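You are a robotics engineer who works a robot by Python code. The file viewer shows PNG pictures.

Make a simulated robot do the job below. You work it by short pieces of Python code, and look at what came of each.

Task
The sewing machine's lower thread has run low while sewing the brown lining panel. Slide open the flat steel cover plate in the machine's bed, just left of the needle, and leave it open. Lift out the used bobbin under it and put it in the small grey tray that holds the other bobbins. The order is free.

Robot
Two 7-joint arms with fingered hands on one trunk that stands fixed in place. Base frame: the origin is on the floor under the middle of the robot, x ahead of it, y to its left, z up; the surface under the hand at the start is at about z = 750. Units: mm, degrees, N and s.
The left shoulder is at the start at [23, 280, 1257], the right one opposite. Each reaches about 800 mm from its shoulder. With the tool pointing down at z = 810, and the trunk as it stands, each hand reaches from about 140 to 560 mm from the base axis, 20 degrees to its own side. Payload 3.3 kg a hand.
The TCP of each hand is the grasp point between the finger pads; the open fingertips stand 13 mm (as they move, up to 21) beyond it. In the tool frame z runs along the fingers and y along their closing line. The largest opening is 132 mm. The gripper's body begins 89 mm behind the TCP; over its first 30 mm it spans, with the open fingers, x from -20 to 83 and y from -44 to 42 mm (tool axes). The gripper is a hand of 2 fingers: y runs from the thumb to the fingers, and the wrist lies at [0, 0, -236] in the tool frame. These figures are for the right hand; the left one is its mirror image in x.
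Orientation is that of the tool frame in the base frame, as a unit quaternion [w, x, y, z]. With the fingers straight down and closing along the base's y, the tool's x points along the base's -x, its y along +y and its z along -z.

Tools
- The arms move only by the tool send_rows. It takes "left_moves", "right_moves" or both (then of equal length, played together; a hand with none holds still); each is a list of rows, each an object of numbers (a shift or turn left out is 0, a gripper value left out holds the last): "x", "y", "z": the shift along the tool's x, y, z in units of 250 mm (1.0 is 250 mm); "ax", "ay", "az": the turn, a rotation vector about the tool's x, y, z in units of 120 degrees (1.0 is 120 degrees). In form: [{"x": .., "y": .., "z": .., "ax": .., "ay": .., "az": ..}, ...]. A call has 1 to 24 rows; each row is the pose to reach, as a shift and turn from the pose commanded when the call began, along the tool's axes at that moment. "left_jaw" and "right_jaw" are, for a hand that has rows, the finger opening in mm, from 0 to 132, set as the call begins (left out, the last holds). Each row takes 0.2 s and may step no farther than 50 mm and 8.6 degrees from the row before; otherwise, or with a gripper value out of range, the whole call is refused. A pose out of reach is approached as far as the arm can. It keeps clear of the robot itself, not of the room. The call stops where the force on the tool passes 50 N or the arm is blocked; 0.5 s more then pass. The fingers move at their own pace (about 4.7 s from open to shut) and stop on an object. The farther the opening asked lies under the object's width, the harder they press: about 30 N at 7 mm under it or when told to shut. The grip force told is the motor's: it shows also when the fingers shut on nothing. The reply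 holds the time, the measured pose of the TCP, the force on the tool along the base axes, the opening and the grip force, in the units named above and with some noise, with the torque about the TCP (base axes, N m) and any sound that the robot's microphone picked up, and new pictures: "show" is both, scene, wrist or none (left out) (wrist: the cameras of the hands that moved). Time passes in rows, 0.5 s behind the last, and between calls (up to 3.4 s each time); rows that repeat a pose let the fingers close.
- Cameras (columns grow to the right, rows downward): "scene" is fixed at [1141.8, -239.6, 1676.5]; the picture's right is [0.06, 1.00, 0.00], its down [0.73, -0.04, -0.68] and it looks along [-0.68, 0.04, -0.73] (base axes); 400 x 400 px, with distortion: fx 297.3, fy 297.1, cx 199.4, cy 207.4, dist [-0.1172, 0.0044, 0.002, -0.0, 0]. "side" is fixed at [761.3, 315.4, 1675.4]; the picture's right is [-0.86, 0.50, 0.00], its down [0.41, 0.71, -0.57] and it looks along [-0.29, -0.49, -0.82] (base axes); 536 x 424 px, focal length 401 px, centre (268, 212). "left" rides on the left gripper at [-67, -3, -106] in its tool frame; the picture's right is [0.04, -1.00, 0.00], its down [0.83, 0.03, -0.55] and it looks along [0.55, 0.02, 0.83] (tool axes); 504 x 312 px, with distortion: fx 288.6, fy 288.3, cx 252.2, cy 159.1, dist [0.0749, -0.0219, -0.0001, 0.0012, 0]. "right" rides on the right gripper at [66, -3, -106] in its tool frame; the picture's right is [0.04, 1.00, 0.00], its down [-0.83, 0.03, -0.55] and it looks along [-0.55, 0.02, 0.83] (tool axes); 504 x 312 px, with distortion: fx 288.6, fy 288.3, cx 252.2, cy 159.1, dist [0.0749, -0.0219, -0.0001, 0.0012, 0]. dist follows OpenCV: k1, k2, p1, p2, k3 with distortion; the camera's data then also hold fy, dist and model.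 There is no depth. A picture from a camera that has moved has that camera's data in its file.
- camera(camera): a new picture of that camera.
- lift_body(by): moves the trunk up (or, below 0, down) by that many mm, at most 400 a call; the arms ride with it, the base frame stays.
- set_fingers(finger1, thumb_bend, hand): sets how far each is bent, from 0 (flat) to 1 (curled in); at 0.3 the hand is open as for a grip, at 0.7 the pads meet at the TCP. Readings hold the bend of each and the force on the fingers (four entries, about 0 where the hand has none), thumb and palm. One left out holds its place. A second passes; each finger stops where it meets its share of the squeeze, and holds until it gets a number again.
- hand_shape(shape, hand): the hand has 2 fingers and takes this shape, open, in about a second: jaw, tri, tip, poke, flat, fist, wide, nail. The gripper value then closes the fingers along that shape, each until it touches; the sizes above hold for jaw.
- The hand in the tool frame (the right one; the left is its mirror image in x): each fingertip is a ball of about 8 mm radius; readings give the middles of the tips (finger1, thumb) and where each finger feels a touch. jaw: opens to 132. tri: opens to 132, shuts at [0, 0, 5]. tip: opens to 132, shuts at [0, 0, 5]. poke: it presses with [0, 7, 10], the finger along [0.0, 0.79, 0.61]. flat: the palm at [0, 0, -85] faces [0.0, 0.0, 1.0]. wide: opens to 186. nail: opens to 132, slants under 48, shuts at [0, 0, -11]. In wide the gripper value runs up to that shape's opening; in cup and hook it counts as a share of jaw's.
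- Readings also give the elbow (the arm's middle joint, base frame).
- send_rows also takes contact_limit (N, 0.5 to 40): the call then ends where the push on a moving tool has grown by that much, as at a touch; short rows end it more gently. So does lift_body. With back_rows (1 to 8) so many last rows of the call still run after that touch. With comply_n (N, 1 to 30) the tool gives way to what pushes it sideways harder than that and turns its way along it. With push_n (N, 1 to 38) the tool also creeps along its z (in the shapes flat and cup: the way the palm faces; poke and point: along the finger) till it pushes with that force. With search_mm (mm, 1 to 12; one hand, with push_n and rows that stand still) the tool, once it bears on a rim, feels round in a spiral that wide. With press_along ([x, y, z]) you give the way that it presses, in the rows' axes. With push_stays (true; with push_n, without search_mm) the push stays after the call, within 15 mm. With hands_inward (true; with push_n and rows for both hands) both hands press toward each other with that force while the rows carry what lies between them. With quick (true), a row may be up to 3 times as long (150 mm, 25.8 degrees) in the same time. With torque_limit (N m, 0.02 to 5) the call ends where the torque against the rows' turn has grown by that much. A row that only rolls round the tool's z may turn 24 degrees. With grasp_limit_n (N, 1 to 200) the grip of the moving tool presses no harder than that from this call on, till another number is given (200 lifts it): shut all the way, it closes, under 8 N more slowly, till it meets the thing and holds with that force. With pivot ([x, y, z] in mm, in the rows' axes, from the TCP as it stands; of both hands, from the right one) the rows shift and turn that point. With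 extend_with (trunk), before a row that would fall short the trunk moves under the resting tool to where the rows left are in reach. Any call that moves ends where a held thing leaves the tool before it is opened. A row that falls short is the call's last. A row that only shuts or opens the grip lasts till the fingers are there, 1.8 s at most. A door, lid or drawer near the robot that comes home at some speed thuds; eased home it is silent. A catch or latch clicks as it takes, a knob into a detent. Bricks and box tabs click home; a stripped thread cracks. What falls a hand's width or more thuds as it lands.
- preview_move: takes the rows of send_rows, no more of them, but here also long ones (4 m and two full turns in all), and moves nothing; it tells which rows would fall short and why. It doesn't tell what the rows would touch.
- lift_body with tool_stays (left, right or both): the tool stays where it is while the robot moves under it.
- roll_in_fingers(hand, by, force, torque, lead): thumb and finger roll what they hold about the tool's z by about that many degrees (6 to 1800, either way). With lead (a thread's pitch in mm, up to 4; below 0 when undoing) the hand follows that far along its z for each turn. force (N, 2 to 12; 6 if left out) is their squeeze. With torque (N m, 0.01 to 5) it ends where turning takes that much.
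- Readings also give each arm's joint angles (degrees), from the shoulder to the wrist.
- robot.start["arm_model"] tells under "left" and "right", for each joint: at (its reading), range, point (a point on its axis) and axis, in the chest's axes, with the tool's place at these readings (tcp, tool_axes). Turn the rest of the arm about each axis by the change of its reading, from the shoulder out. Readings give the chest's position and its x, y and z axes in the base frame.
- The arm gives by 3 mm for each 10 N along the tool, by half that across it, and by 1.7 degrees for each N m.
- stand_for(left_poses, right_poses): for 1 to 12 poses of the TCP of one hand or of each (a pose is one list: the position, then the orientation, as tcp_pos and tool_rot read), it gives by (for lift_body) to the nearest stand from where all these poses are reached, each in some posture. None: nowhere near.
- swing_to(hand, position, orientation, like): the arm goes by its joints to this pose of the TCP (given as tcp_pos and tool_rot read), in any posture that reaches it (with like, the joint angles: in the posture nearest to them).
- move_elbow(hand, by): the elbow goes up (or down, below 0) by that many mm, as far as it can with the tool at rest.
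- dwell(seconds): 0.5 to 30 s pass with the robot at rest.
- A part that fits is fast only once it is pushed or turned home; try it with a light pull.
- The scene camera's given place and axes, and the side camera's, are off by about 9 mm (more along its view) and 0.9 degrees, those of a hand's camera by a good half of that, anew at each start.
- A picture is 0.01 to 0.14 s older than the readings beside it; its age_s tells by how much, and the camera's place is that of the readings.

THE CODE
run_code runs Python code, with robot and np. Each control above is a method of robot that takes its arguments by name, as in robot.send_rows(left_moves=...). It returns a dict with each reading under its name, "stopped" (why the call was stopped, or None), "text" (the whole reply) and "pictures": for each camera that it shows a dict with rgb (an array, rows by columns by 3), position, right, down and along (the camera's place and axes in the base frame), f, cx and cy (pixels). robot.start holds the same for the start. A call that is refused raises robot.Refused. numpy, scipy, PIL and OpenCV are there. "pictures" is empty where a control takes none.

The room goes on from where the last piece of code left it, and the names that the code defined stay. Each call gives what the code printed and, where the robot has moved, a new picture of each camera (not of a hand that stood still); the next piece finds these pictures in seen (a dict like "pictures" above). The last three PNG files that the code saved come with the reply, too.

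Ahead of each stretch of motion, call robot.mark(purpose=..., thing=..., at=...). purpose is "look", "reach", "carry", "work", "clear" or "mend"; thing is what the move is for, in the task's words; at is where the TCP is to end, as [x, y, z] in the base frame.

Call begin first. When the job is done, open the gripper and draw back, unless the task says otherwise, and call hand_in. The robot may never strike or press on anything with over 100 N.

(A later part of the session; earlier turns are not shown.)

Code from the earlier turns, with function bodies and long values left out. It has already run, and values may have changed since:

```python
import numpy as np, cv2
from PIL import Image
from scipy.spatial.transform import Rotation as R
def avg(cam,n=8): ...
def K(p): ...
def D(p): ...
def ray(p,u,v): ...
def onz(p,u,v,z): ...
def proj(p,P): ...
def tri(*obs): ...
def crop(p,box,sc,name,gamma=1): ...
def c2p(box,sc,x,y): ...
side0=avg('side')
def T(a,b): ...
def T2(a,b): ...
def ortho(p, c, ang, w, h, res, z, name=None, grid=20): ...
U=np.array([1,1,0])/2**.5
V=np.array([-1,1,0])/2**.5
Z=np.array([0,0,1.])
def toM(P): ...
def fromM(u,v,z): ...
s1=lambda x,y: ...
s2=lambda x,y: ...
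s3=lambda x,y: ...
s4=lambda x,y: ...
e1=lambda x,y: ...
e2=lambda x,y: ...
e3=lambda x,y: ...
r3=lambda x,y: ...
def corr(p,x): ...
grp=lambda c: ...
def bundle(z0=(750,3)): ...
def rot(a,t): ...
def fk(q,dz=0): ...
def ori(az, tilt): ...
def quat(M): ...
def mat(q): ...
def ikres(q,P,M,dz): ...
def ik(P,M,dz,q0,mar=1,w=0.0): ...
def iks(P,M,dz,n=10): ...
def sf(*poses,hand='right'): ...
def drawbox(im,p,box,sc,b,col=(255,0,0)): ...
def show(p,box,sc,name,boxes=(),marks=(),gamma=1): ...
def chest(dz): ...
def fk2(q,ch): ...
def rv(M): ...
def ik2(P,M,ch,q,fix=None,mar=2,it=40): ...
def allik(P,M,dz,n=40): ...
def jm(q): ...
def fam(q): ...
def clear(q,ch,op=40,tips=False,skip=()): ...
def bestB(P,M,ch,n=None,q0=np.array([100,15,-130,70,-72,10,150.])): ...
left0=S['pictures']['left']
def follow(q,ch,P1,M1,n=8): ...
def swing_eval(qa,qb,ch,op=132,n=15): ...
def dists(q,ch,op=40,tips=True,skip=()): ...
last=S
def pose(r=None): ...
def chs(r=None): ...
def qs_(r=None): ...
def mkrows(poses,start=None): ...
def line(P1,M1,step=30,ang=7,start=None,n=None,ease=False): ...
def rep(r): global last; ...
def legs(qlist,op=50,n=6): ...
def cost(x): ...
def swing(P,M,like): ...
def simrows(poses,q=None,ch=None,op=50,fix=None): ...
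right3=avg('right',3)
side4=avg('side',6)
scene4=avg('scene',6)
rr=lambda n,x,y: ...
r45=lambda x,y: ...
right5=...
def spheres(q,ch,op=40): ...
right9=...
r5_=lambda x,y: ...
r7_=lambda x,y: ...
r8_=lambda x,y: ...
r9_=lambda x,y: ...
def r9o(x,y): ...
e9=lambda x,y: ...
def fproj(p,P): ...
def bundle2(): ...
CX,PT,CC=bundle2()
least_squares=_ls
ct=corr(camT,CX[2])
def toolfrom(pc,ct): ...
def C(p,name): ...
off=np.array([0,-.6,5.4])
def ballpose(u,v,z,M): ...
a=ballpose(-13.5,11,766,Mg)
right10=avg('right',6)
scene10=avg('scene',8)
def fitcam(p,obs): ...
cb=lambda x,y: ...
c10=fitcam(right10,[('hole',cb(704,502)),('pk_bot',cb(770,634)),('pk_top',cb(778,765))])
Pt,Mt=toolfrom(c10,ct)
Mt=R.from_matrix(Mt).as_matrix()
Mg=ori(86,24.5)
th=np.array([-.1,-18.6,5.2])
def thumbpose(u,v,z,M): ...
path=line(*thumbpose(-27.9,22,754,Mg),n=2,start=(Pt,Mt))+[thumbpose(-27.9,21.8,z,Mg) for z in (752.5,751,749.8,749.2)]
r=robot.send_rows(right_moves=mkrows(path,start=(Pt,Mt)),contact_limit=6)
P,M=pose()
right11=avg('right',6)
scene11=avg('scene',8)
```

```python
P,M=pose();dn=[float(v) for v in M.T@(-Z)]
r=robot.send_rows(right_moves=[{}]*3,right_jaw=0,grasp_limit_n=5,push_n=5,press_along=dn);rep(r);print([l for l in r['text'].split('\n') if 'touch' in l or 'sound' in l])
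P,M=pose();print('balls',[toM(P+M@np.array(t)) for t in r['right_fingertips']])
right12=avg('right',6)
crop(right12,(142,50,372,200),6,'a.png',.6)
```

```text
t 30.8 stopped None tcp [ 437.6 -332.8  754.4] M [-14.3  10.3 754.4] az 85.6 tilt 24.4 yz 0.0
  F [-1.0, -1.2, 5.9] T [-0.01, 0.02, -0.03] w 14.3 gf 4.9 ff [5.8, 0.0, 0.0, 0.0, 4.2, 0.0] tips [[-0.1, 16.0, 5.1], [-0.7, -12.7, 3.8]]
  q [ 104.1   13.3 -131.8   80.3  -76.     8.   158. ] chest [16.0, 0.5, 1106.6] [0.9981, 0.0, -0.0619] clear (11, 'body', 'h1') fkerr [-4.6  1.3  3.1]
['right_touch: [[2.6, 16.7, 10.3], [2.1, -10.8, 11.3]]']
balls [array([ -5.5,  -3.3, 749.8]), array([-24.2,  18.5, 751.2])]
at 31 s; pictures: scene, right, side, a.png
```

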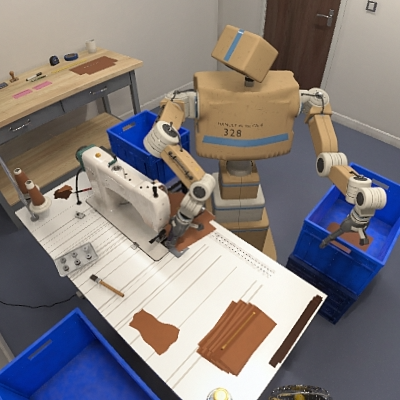

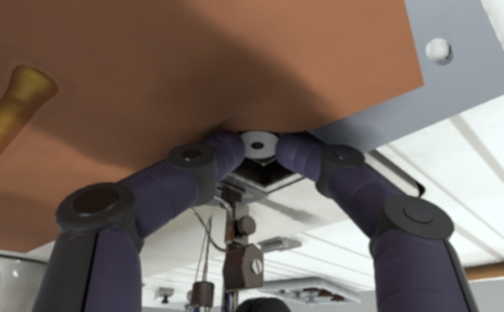

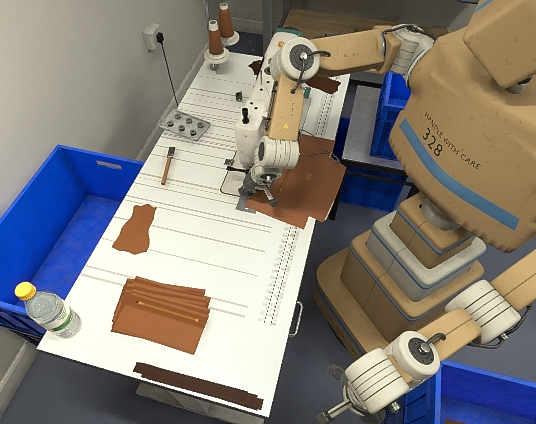

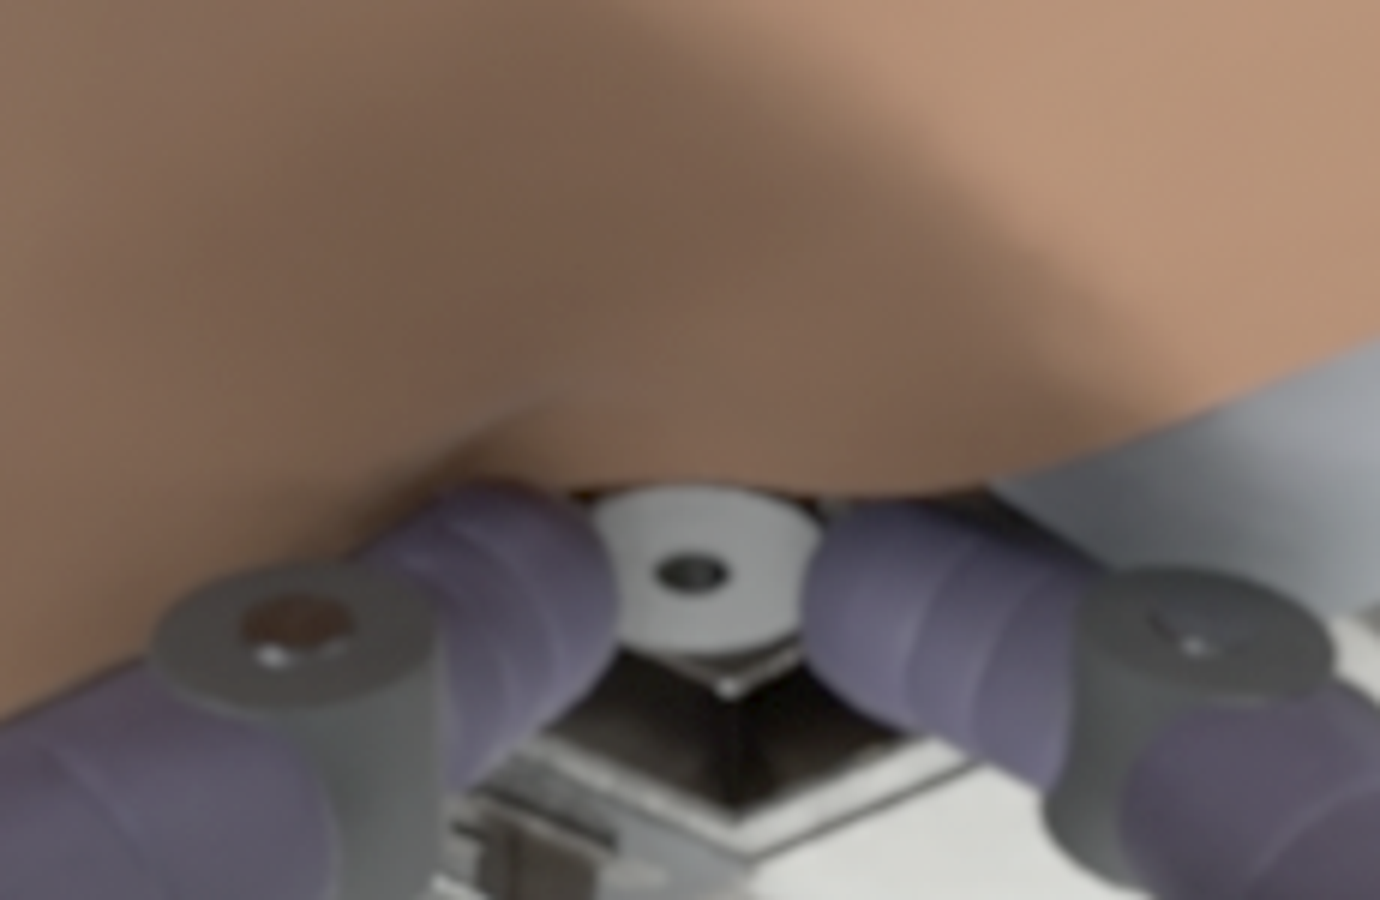

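```python
from scipy.ndimage import map_coordinates
def edgepts(p,c,ax,ay,angs,lo=.75,hi=1.25):
    g=p['rgb'].astype(float)[...,2];out=[]
    for a in np.radians(angs):
        t=np.linspace(lo,hi,60);x=c[0]+ax*t*np.cos(a);y=c[1]+ay*t*np.sin(a)
        v=map_coordinates(g,[y,x],order=3);d=np.gradient(v);i=d.argmin()
        if 0<i<59: out.append((x[i],y[i]))
    return np.array(out)
def disc(pc,e,z):
    Q=np.array([onz(pc,u,v,z)[:2] for u,v in e])
    s=least_squares(lambda x:np.linalg.norm(Q-x[:2],axis=1)-x[2],[*Q.mean(0),10],loss='soft_l1',f_scale=.15)
    return np.array([*s.x[:2],z]),s.x[2],np.median(abs(s.fun))
c11=fitcam(right11,[('pk_bot',cb(728,684)),('pk_top',cb(733,808)),('nub2',(438.5,46))])
c12=fitcam(right12,[('pk_bot',cb(730,692)),('pk_top',cb(738,822)),('nub2',(439,51))])
for nm,pc,c,ax,ay,angs in [('r9',CC['r9'],cb(644,432),20,13.5,np.r_[-80:190:6]),('r10',c10,cb(704,499),23.3,14.3,np.r_[0:360:6]),('r11',c11,cb(684,552),24.4,14.3,np.r_[15:160:6,195:345:6]),('r12',c12,cb(692,570),24.4,14.3,np.r_[50:115:5,235:325:5])]:
    e=edgepts(pc,c,ax,ay,angs);Pt,Mt=toolfrom(pc,ct)
    for z in (743,745,747,749):
        cc,rad,er=disc(pc,e,z);print(nm,z,toM(cc),round(rad,2),round(er,2),'in tool',(Mt.T@(cc-Pt)).round(1),'tcp',toM(Pt))
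crop(right12,(205,105,325,185),10,'a.png',.5);crop(right11,(205,105,325,185),10,'b.png',.5)
```

```text
corr [-0.29  0.53  0.13 -0.01 -0.01  0.02] res [ 0.5 -0.2 -0.7  0.1  0.   0.1]
corr [-0.43  0.1  -0.43 -0.02 -0.01  0.01] res [ 1.   1.  -1.2 -0.7  0.1 -0.1]
r9 743 [-20.5   5.2 743. ] 11.12 0.13 in tool [-6.5 -3.9 43.3] tcp [ -0.3  16.8 780.3]
r9 745 [-18.7   6.7 745. ] 10.91 0.13 in tool [-5.1 -3.9 40.5] tcp [ -0.3  16.8 780.3]
r9 747 [-16.9   8.2 747. ] 10.7 0.12 in tool [-3.8 -4.  37.8] tcp [ -0.3  16.8 780.3]
r9 749 [-15.1   9.7 749. ] 10.49 0.12 in tool [-2.4 -4.  35. ] tcp [ -0.3  16.8 780.3]
r10 743 [-21.1   4.9 743. ] 11.21 0.14 in tool [-0.4  0.9 18.7] tcp [-15.   10.5 759.7]
r10 745 [-19.    6.6 745. ] 10.94 0.14 in tool [ 1.2  0.8 15.7] tcp [-15.   10.5 759.7]
r10 747 [-16.9   8.3 747. ] 10.67 0.13 in tool [ 2.8  0.7 12.8] tcp [-15.   10.5 759.7]
r10 749 [-14.8  10.  749. ] 10.4 0.13 in tool [4.4 0.5 9.8] tcp [-15.   10.5 759.7]
r11 743 [-21.5   3.8 743. ] 11.3 0.11 in tool [-2.9 -0.7 14.5] tcp [-14.5   8.9 755. ]
r11 745 [-19.4   5.7 745. ] 11.01 0.1 in tool [-1.1 -0.8 11.5] tcp [-14.5   8.9 755. ]
r11 747 [-17.3   7.6 747. ] 10.72 0.1 in tool [ 0.6 -0.9  8.5] tcp [-14.5   8.9 755. ]
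r11 749 [-15.3   9.6 749. ] 10.44 0.1 in tool [ 2.3 -1.   5.6] tcp [-14.5   8.9 755. ]
r12 743 [-21.7   3.2 743. ] 11.38 0.06 in tool [-4.5  0.  14.5] tcp [-14.1   9.8 754.4]
r12 745 [-19.6   5.2 745. ] 11.09 0.06 in tool [-2.7 -0.1 11.5] tcp [-14.1   9.8 754.4]
r12 747 [-17.5   7.1 747. ] 10.8 0.06 in tool [-0.9 -0.2  8.5] tcp [-14.1   9.8 754.4]
r12 749 [-15.4   9.1 749. ] 10.51 0.05 in tool [ 0.9 -0.3  5.5] tcp [-14.1   9.8 754.4]
at 31 s; pictures: a.png, b.png
```

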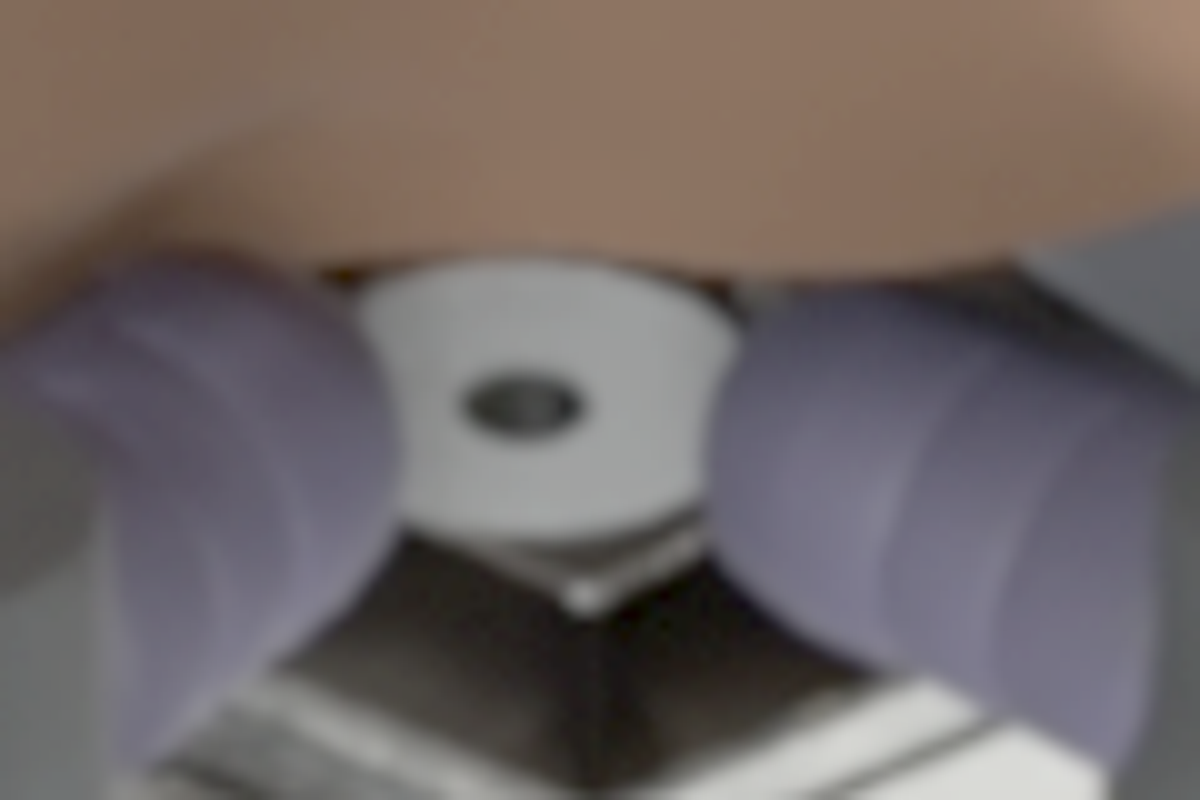

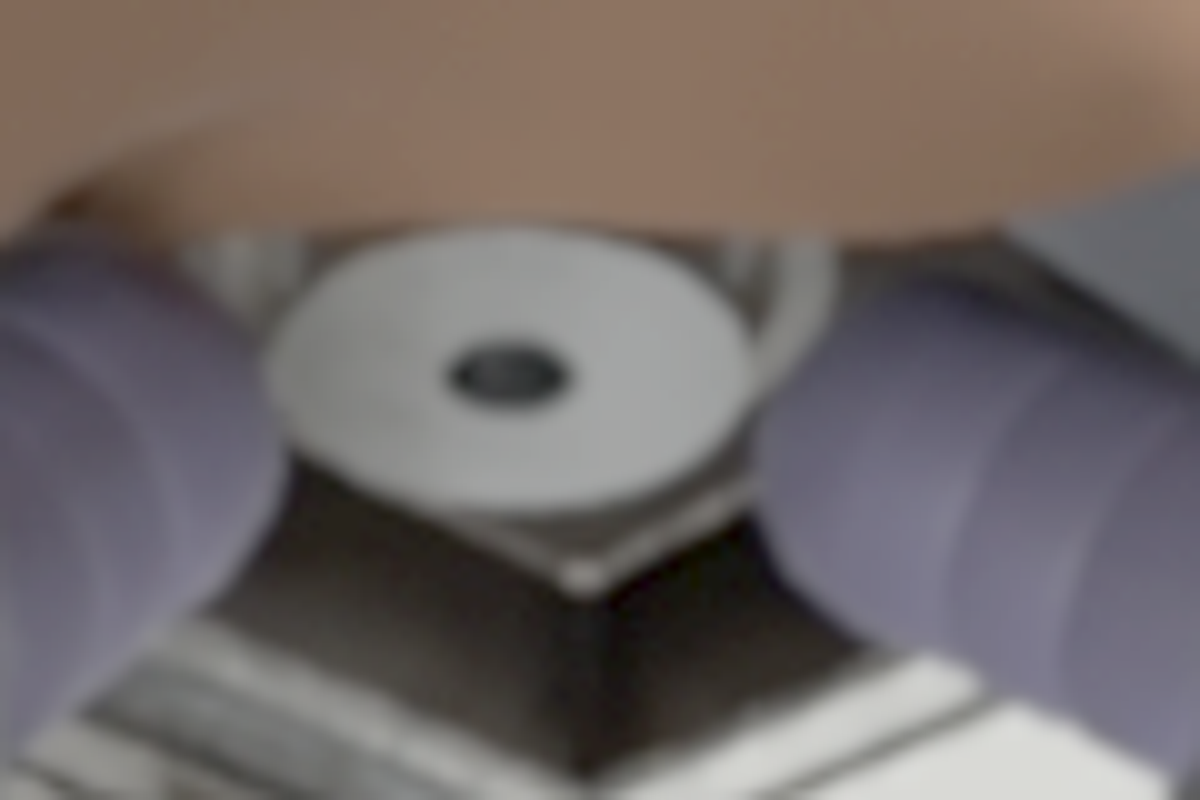

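```python
P,M=pose()
robot.mark(purpose='carry',thing='used bobbin',at=[float(v) for v in fromM(-209,-258,770)])
r=robot.send_rows(right_moves=mkrows([(P+d*Z,M) for d in (2,4.5,7,10)]));rep(r);print([l for l in r['text'].split('\n') if 'touch' in l or 'sound' in l])
P,M=pose();print('balls',[toM(P+M@np.array(t)) for t in r['right_fingertips']])
right13=avg('right',6)
crop(right13,(142,50,372,200),6,'a.png',.6)
```

```text
t 32.2 stopped stopped in row 4 (right hand): the held thing left the tool; the commanded pose is now the measured one tcp [ 437.  -332.6  761.9] M [-14.6  10.9 761.9] az 85.6 tilt 24.4 yz 0.2
  F [0.7, -0.1, -0.1] T [0.01, 0.0, 0.03] w 3.3 gf 0.1 ff [0.0, 0.1, 0.0, 0.1, 0.0, 0.0] tips [[-0.4, 9.6, 5.3], [0.1, -10.3, 4.9]]
  q [ 105.3   13.8 -131.2   81.5  -76.8    8.3  158.2] chest [16.5, 0.2, 1106.6] [0.9981, 0.0, -0.0624] clear (8, 'body', 'h2') fkerr [-4.   1.2  3.9]
[]
balls [array([-10.2,   1.9, 757.3]), array([-22.7,  17.4, 757.4])]
at 32 s; pictures: scene, right, side, a.png
```

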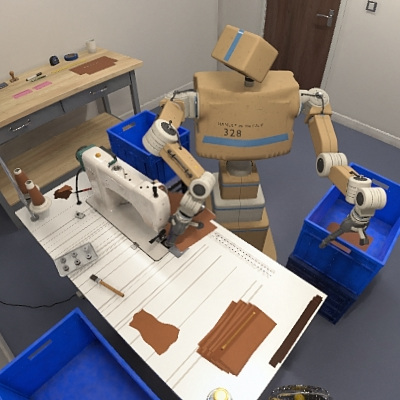

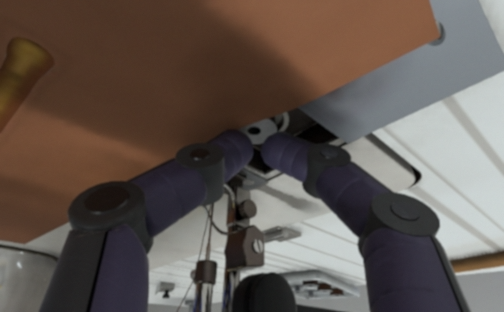

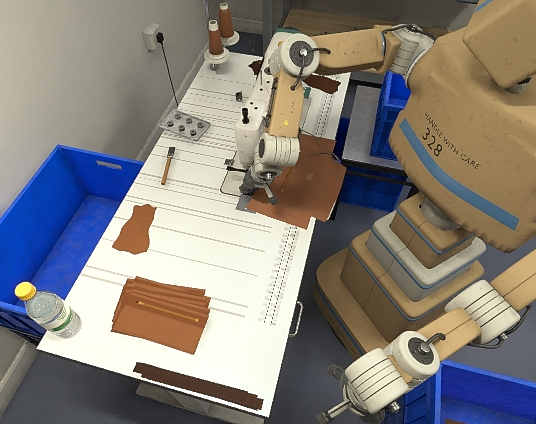

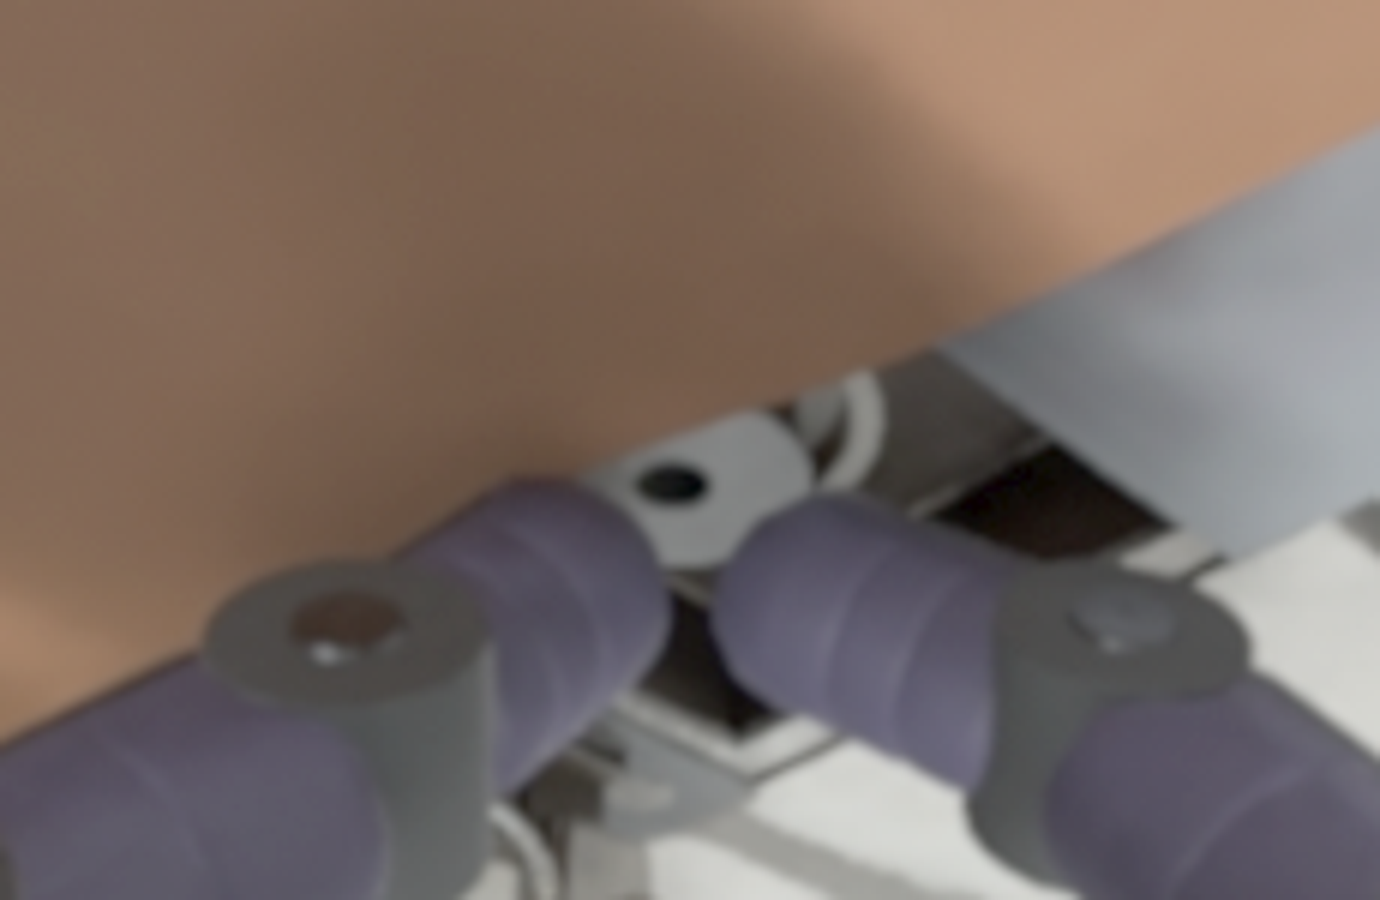

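```python
c13=fitcam(right13,[('pk_top',cb(742,745)),('pl_ib2',cb(1242,561))])
ortho(c13,(455,-330),45,160,160,.16,754,'a.png',20)
side13=avg('side',8);scene13=avg('scene',8)
a=ortho(C(side13,'side'),fromM(-70,110,0),45,400,300,.5,754,None,50);b=ortho(C(side0,'side'),fromM(-70,110,0),45,400,300,.5,754,None,50)
Image.fromarray(np.vstack([a,b])).save('b.png')
crop(right9,(215,85,295,155),14,'c.png',.45)
print(last['text'])
```

```text
corr [-0.39 -0.42  0.25  0.03 -0.02  0.01] res [-0.1 -0.5 -0.   0.3]
t: 32.2
left_tcp_pos: [556.3, 280.0, 844.2]
left_tool_rot: [-0.021, 0.001, 1.0, 0.001]
left_wrist_force: [0.0, -0.3, -0.4]
left_torque: [-0.01, 0.03, -0.03]
left_grip_width: 131.9
left_gripper_force: 0.0
left_shape: jaw
left_bend: [0.3, 0.3]
left_finger forces: [0.0, 0.0, 0.1, 0.0, 0.0, 0.1]
left_fingertips: [[-0.2, 73.8, 5.0], [-0.5, -75.5, 5.2]]
left_joint angles: [66.4, -0.1, 0.4, 51.2, -1.1, -116.3, 90.8]
left_elbow: [302.4, 282.2, 999.0]
right_tcp_pos: [437.0, -332.6, 761.9]
right_tool_rot: [0.145, 0.717, 0.664, -0.154]
right_wrist_force: [0.7, -0.1, -0.1]
right_torque: [0.01, 0.0, 0.03]
right_grip_width: 3.3
right_gripper_force: 0.1
right_shape: jaw
right_bend: [0.69, 0.69]
right_finger forces: [0.0, 0.1, 0.0, 0.1, 0.0, 0.0]
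right_fingertips: [[-0.4, 9.6, 5.3], [0.1, -10.3, 4.9]]
right_joint angles: [105.3, 13.8, -131.2, 81.5, -76.8, 8.3, 158.2]
right_elbow: [316.9, -330.1, 1144.6]
right joints allow a turn about the tool's z of: [10.0, -330.0]
trunk travel left (down, up): [-388.0, 373.0]
chest position: [16.5, 0.2, 1106.6]
chest axes: [[0.9981, 0.0, -0.0624], [0.0, 1.0, 0.0001], [0.0624, -0.0001, 0.9981]]
stopped in row 4 (right hand): the held thing left the tool; the commanded pose is now the measured one
at 32 s; pictures: a.png, b.png, c.png
```

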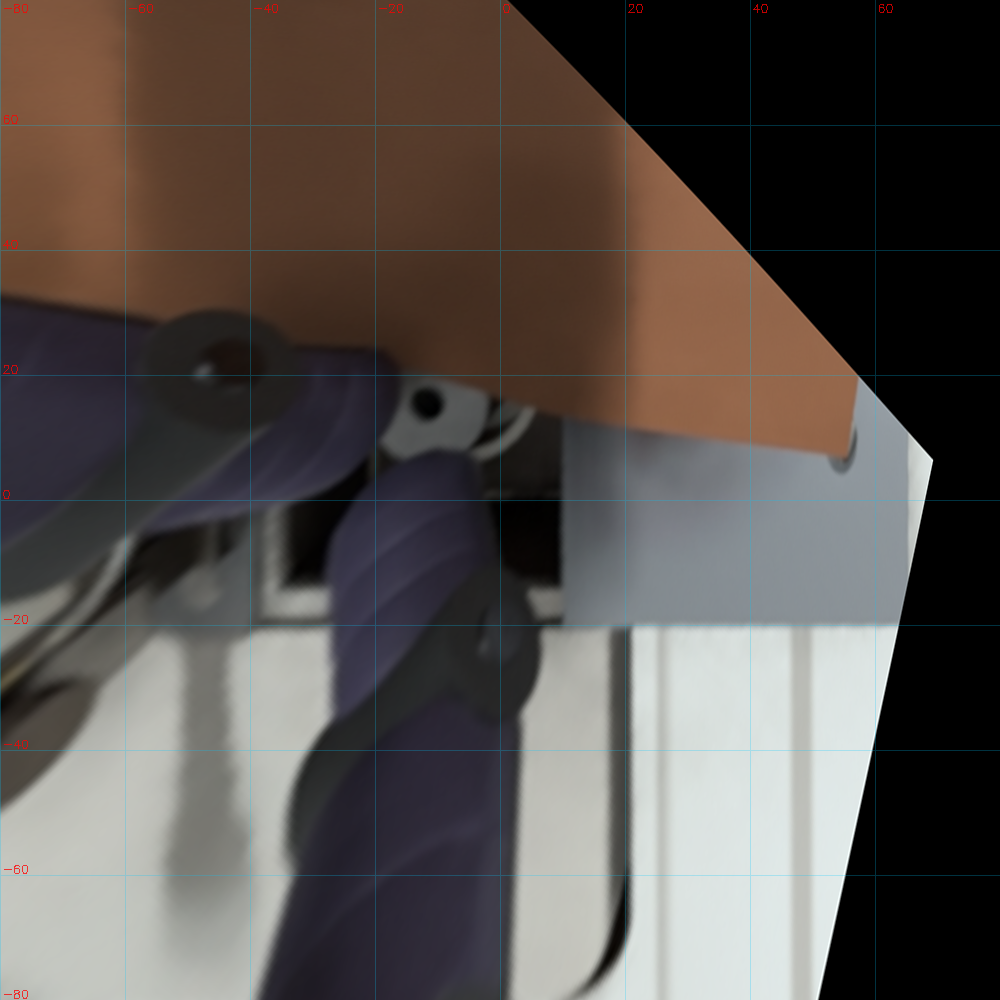

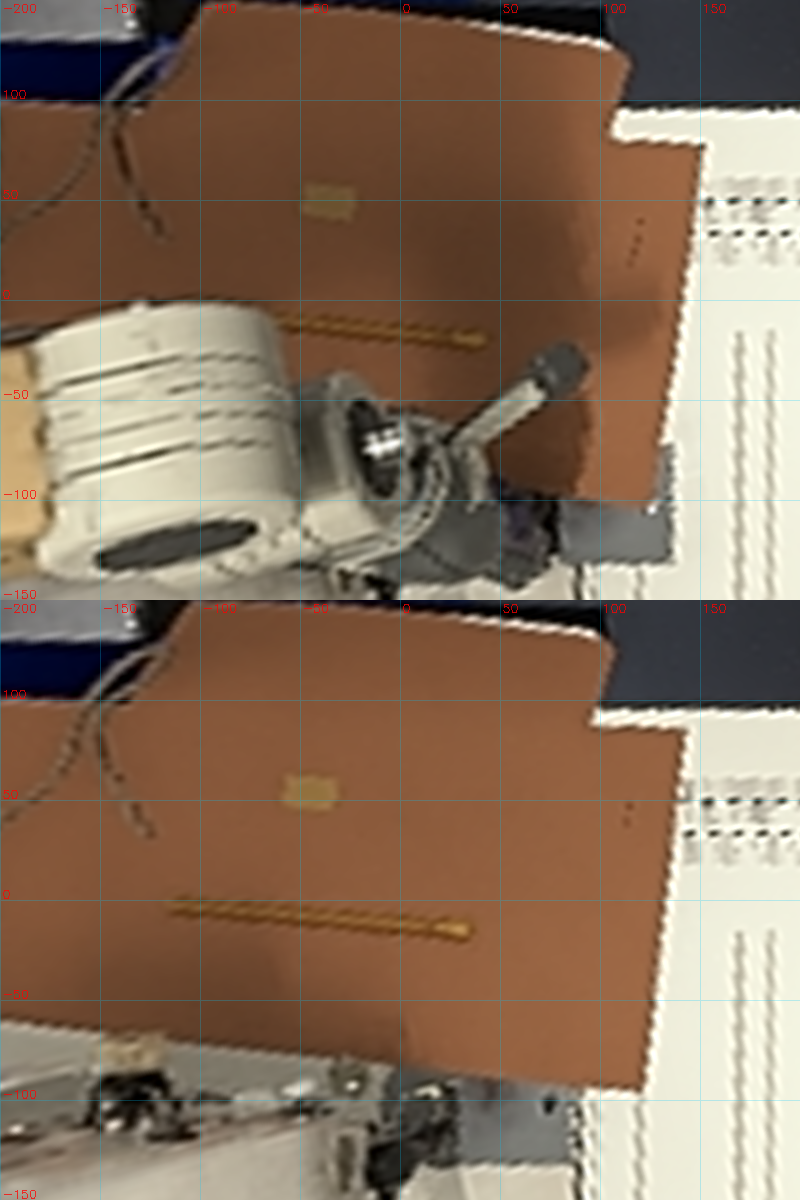

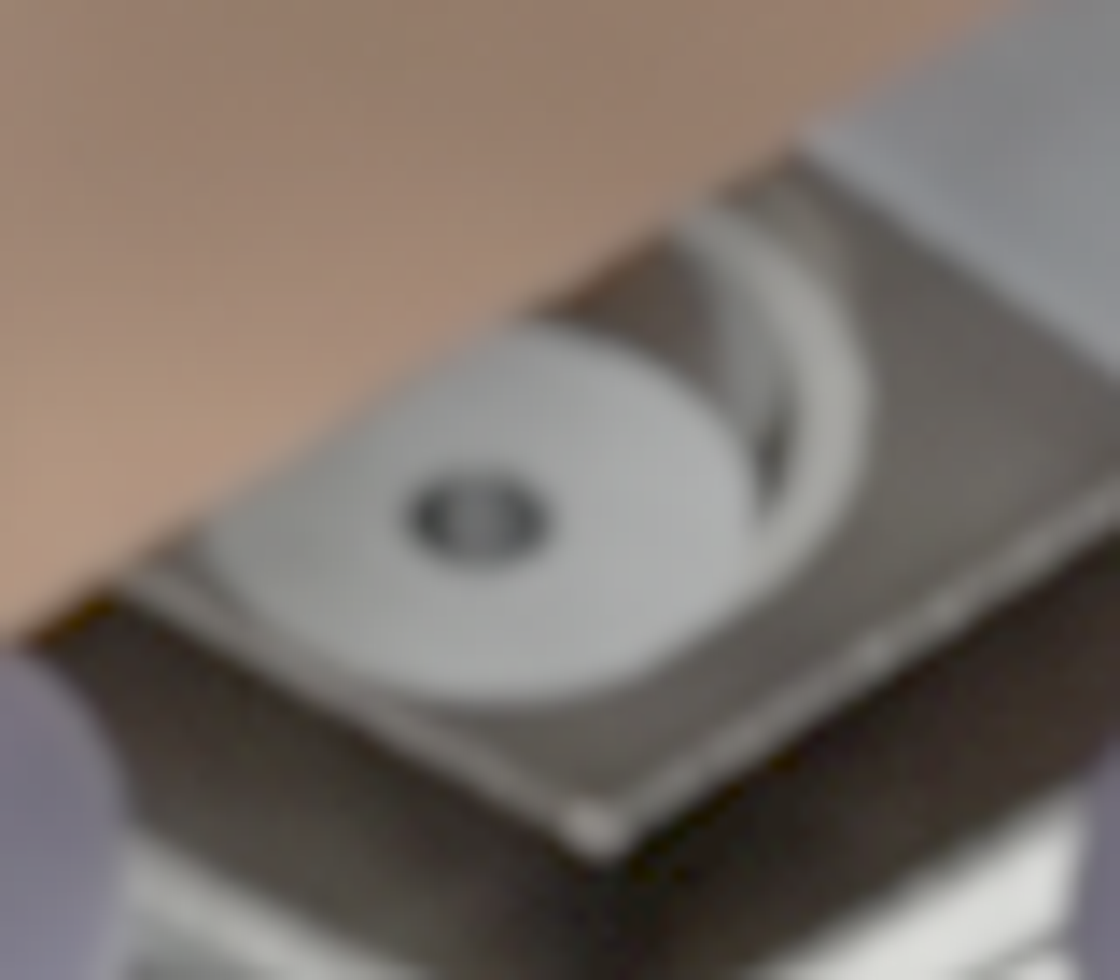

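```python
left1=avg('left',6)
def cr(p,box,sc,g=1):
    a=(255*(p['rgb']/255.)**g).astype(np.uint8);im=Image.fromarray(a).crop(box);return np.array(im.resize((im.width*sc,im.height*sc),Image.BICUBIC))
Image.fromarray(np.hstack([cr(left0,(40,130,130,220),8,.7),cr(left0,(395,115,485,205),8,.7)])).save('a.png')
Image.fromarray(np.vstack([np.hstack([cr(right3,(115,115,215,185),7,.5),cr(right3,(305,120,405,190),7,.5)]),cr(right5,(160,110,360,200),7,.5)])).save('b.png')
Image.fromarray(np.hstack([cr(scene4,(170,190,225,255),12,.6),cr(side4,(235,155,300,220),12,.6)])).save('c.png')
```

```text
at 32 s; pictures: a.png, b.png, c.png
```

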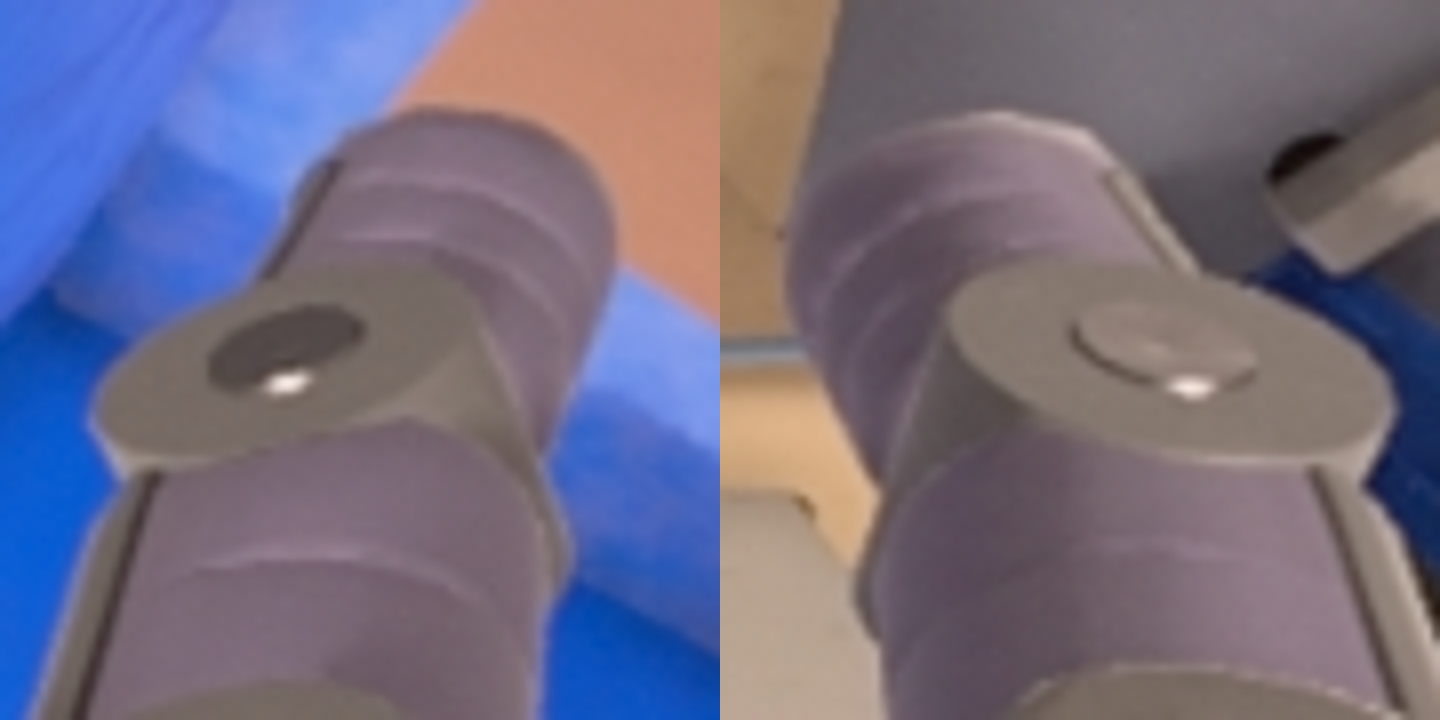

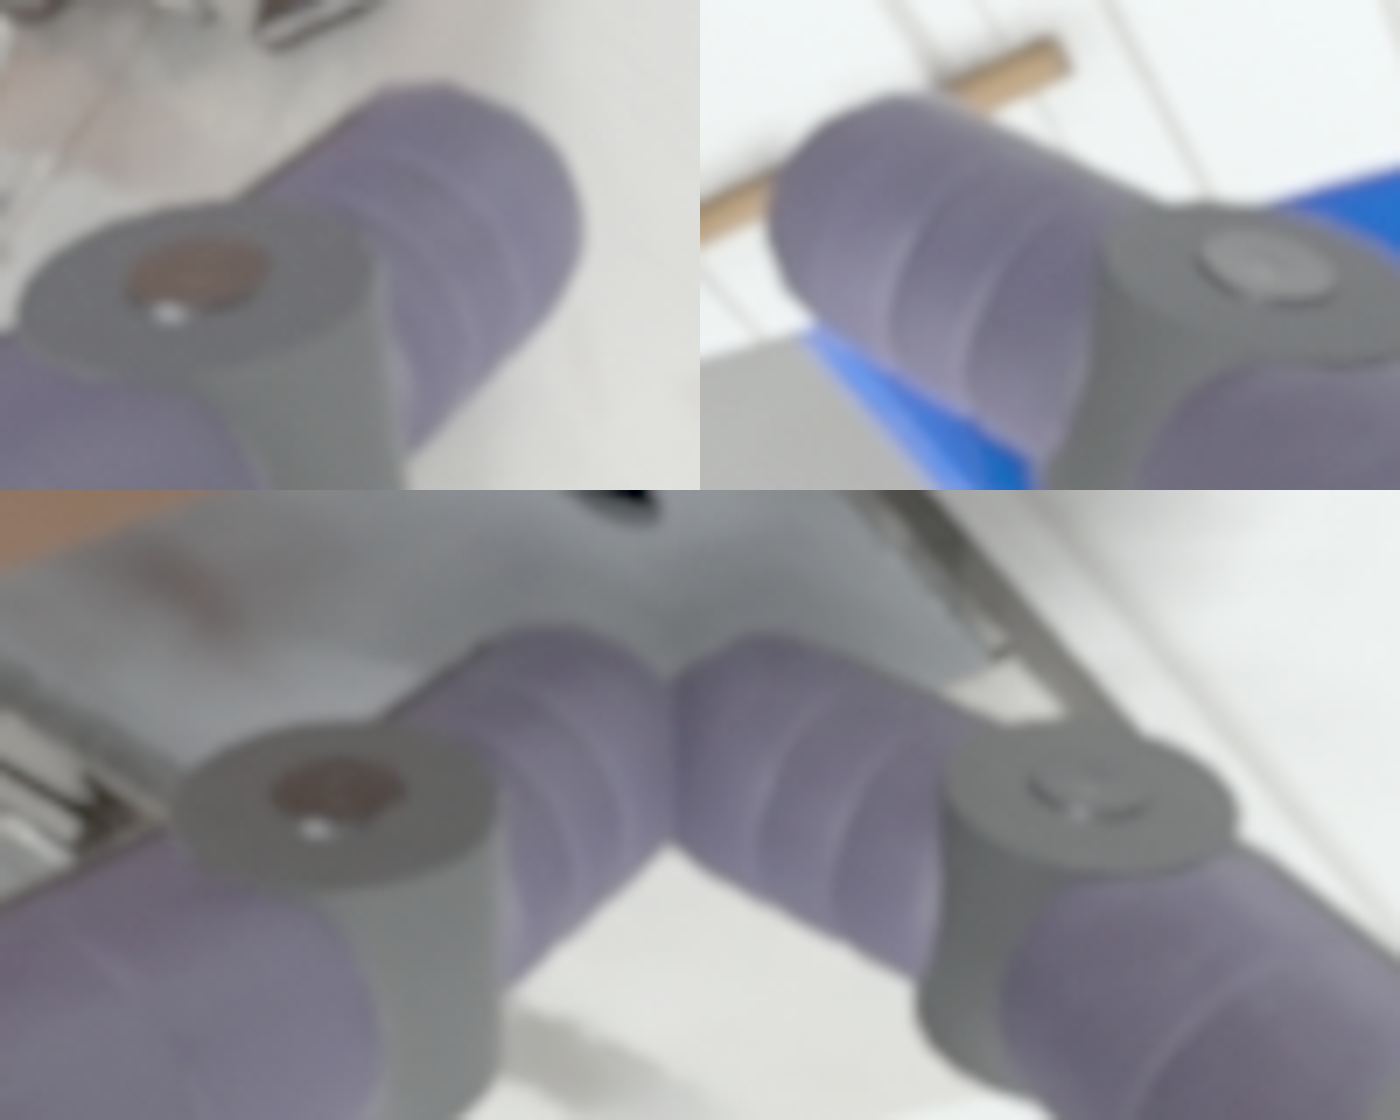

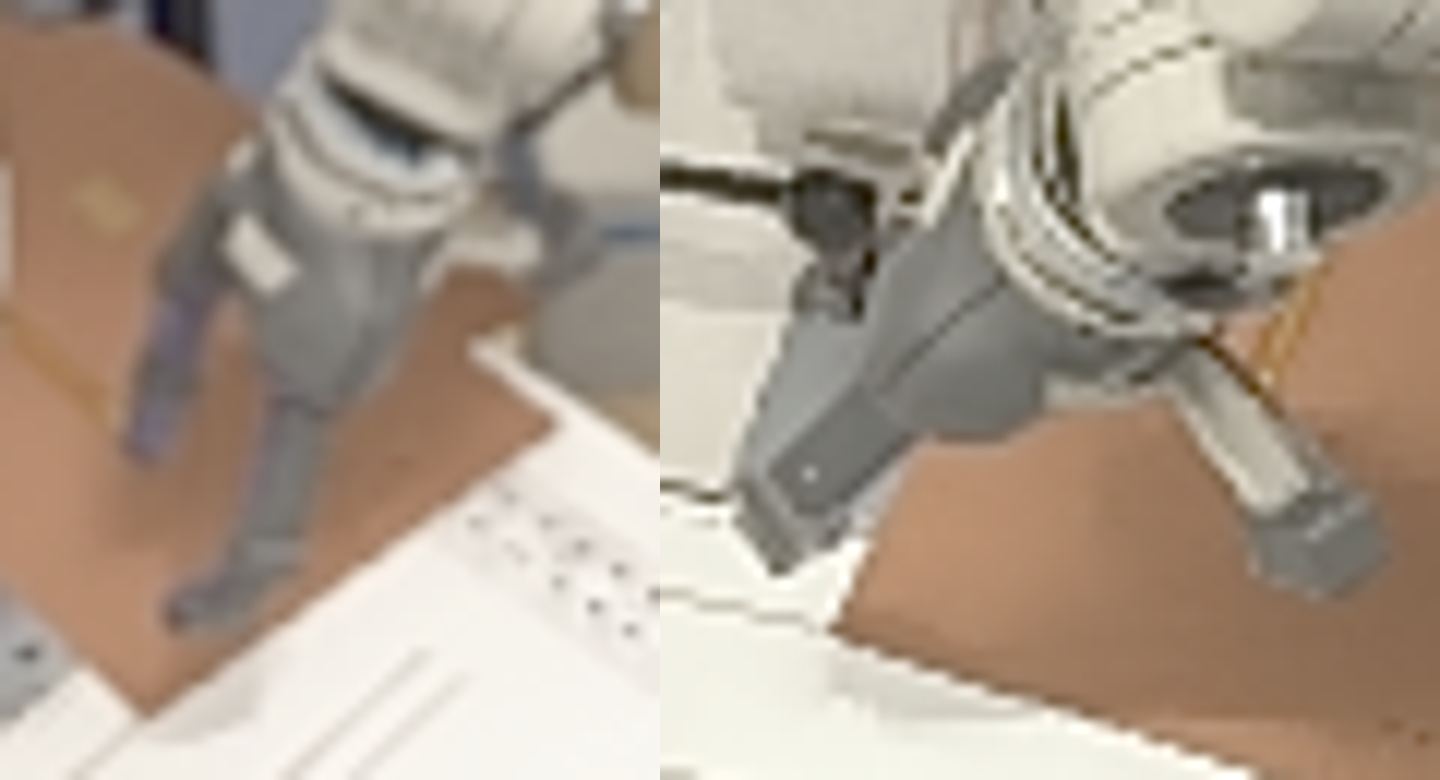

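```python
def touches(r):
    P,M=pose(r);t=r.get('right_touch');print('  touch',t,'balls',[toM(P+M@np.array(x)) for x in r['right_fingertips']])
    if t is not None:
        if isinstance(t,str): t=eval(t.replace('-]','None]').replace('[-,','[None,'))
        print('  touch M',[toM(P+M@np.array(x,float)) if isinstance(x,(list,tuple,np.ndarray)) else None for x in t])
    for l in r['text'].split('\n'):
        if 'sound' in l or 'heard' in l: print(l)
P,M=pose()
robot.mark(purpose='mend',thing='used bobbin',at=[float(v) for v in P-4.5*M[:,1]-5*Z])
path=[(P-4.5*M[:,1],M)]+[(P-4.5*M[:,1]-d*Z,M) for d in (1.2,2.4,3.6,4.8,6,7.2,8.4)]
r=robot.send_rows(right_moves=mkrows(path),contact_limit=3);rep(r);touches(r)
right14=avg('right',6)
crop(right14,(142,50,372,200),6,'a.png',.6)
```

```text
t 33.4 stopped stopped in row 4 (right hand): the force on the tool changed by as much as was asked; the commanded pose now lies on the row's line, as far along as the tool got tcp [ 431.9 -333.   760.9] M [-18.5  14.2 760.9] az 85.6 tilt 24.4 yz 0.2
  F [0.3, -0.5, 0.1] T [0.02, 0.03, -0.02] w 0.0 gf 5.8 ff [0.0, 0.1, 0.0, 0.0, 0.0, 0.0] tips [[-0.7, 7.2, 5.9], [0.1, -4.9, 6.0]]
  q [ 105.3   14.3 -130.9   82.9  -77.     7.7  159.1] chest [16.4, 0.3, 1106.6] [0.9981, 0.0, -0.0623] clear (9, 'body', 'h2') fkerr [-3.   1.3  4.2]
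  touch None balls [array([-16.1,   6.7, 755.8]), array([-23.4,  16.4, 755.4])]
at 33 s; pictures: scene, right, side, a.png
```

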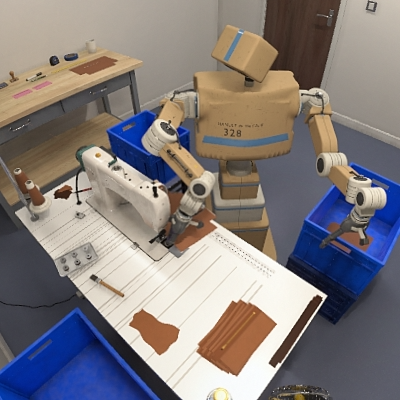

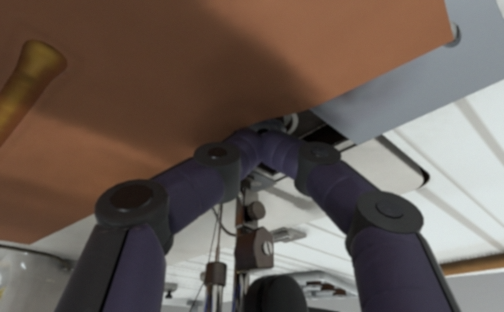

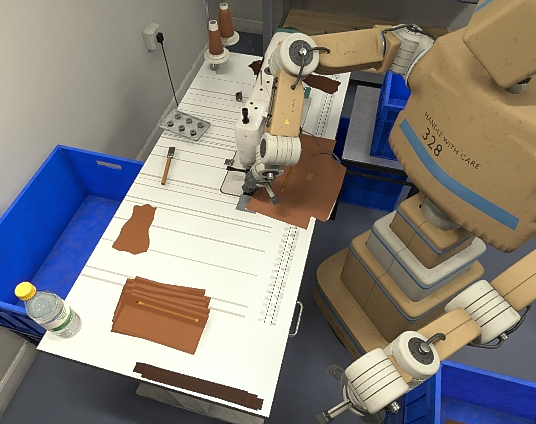

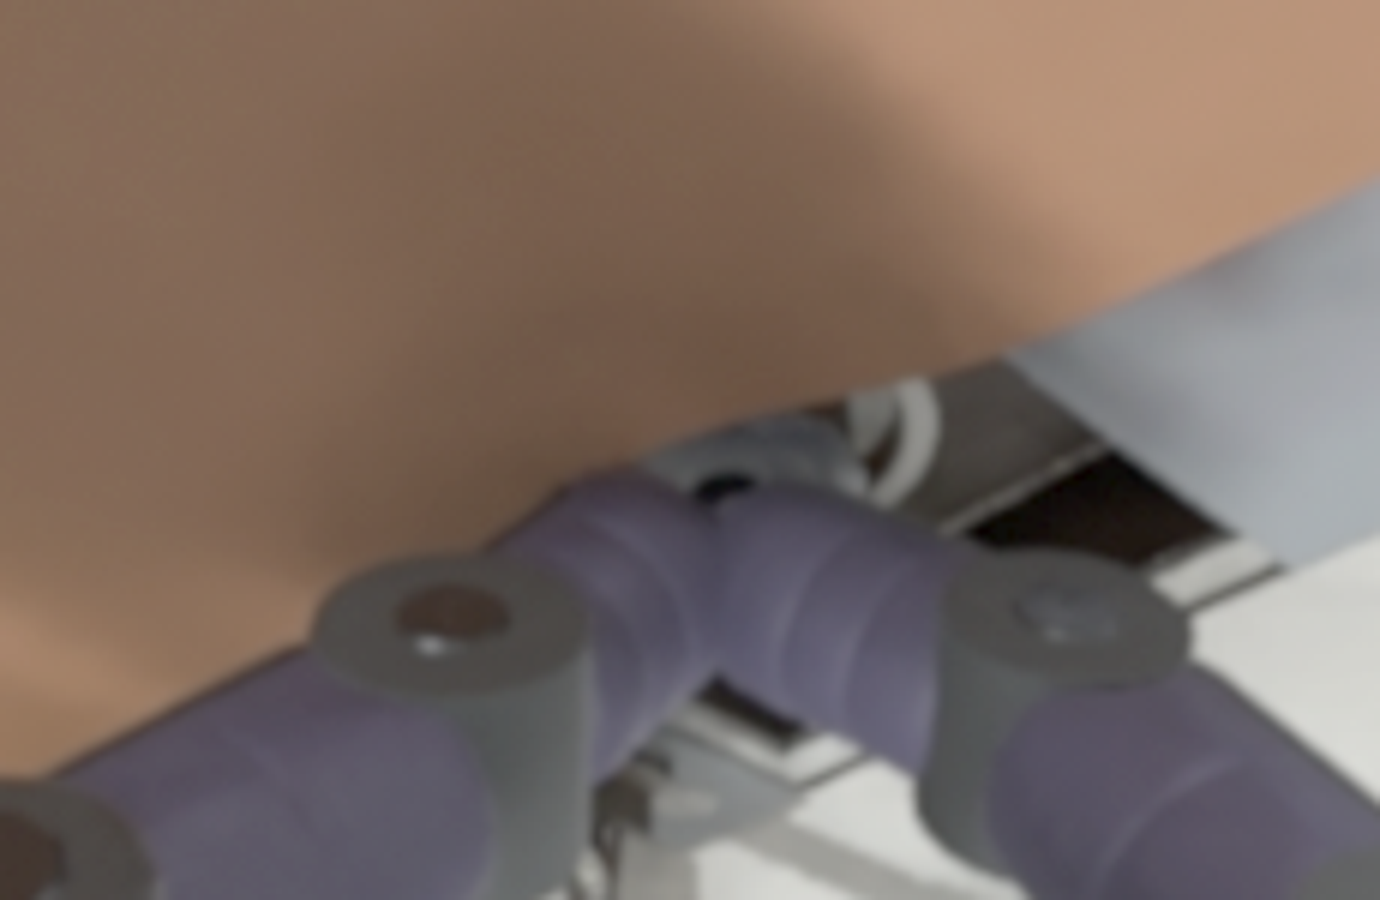

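```python
P,M=pose();off=np.array([0,0,5.])
Mc=ori(85,24)
path=[ballpose(*p,Mc) for p in [(-17.5,13,761),(-14,17,768),(-11,30,772),(-9.5,44,771),(-9,52,768),(-9,54,765)]]
drag=[ballpose(-9,54+d,763,Mc) for d in (8,16,24)]
print([(clear(s_[2],chs(),0),s_[1]) for s_ in simrows(path+drag,op=0)]);print(robot.preview_move(right_moves=mkrows(path+drag))['text'])
robot.mark(purpose='mend',thing='brown lining panel',at=[float(v) for v in drag[-1][0]])
r=robot.send_rows(right_moves=mkrows(path));rep(r)
P,M=pose();dn=[float(v) for v in M.T@(-Z)]
r=robot.send_rows(right_moves=mkrows([(P,M)]*2+line(P+24*V-3*U,M,n=7,ease=True)),push_n=3,press_along=dn);rep(r);touches(r)
right15=avg('right',6);side15=avg('side',6);scene15=avg('scene',8)
ortho(C(right15,'r'),(455,-330),45,200,200,.2,754,'a.png',20)
ortho(C(scene15,'scene'),(455,-330),45,200,200,.2,754,'b.png',20);
```

```text
[((6, 'body', 'h2'), np.float64(0.2)), ((15, 'body', 'h2'), np.float64(0.1)), ((20, 'finger', 'lever'), np.float64(0.0)), ((27, 'finger', 'table'), np.float64(0.0)), ((28, 'finger', 'table'), np.float64(0.1)), ((19, 'finger', 'table'), np.float64(0.0)), ((22, 'finger', 'table'), np.float64(0.1)), ((21, 'finger', 'table'), np.float64(0.1)), ((21, 'finger', 'table'), np.float64(1.9))]
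every row is in reach
right fingertips at the last pose, as now bent (base frame): [[401.0, -282.0, 763.0], [389.0, -281.0, 763.0]]
t 35.1 stopped None tcp [ 411.3 -294.2  771. ] M [ -5.6  56.2 771. ] az 85.2 tilt 23.8 yz 0.1
  F [-0.2, 0.3, -0.7] T [0.0, 0.01, -0.01] w 0.0 gf 2.8 ff [0.0, 0.0, 0.1, 0.1, 0.1, 0.0] tips [[0.0, 6.5, 6.0], [0.4, -5.6, 5.2]]
  q [ 108.2   10.5 -130.1   89.8  -76.9   10.7  168.5] chest [17.3, -0.2, 1104.4] [0.998, 0.0, -0.0627] clear (38, 'body', 'h2') fkerr [-3.  -0.4  3.1]
t 37.4 stopped None tcp [ 392.8 -279.9  767.1] M [ -8.6  79.4 767.1] az 85.2 tilt 24.0 yz 0.0
  F [0.2, 0.2, 5.9] T [-0.03, -0.02, 0.02] w 0.0 gf 4.1 ff [0.0, 0.0, 0.0, 0.0, 0.0, 0.0] tips [[0.2, 6.9, 5.5], [-0.6, -3.6, 4.2]]
  q [ 107.4    9.7 -127.9   94.3  -78.     9.5  174. ] chest [16.6, -0.3, 1105.0] [0.9981, 0.0, -0.0622] clear (54, 'body', 'h2') fkerr [-4.   0.5  3.5]
  touch None balls [array([ -5.7,  72.8, 762. ]), array([-12.6,  80.7, 763.5])]
at 37 s; pictures: scene, right, side, a.png, b.png
```

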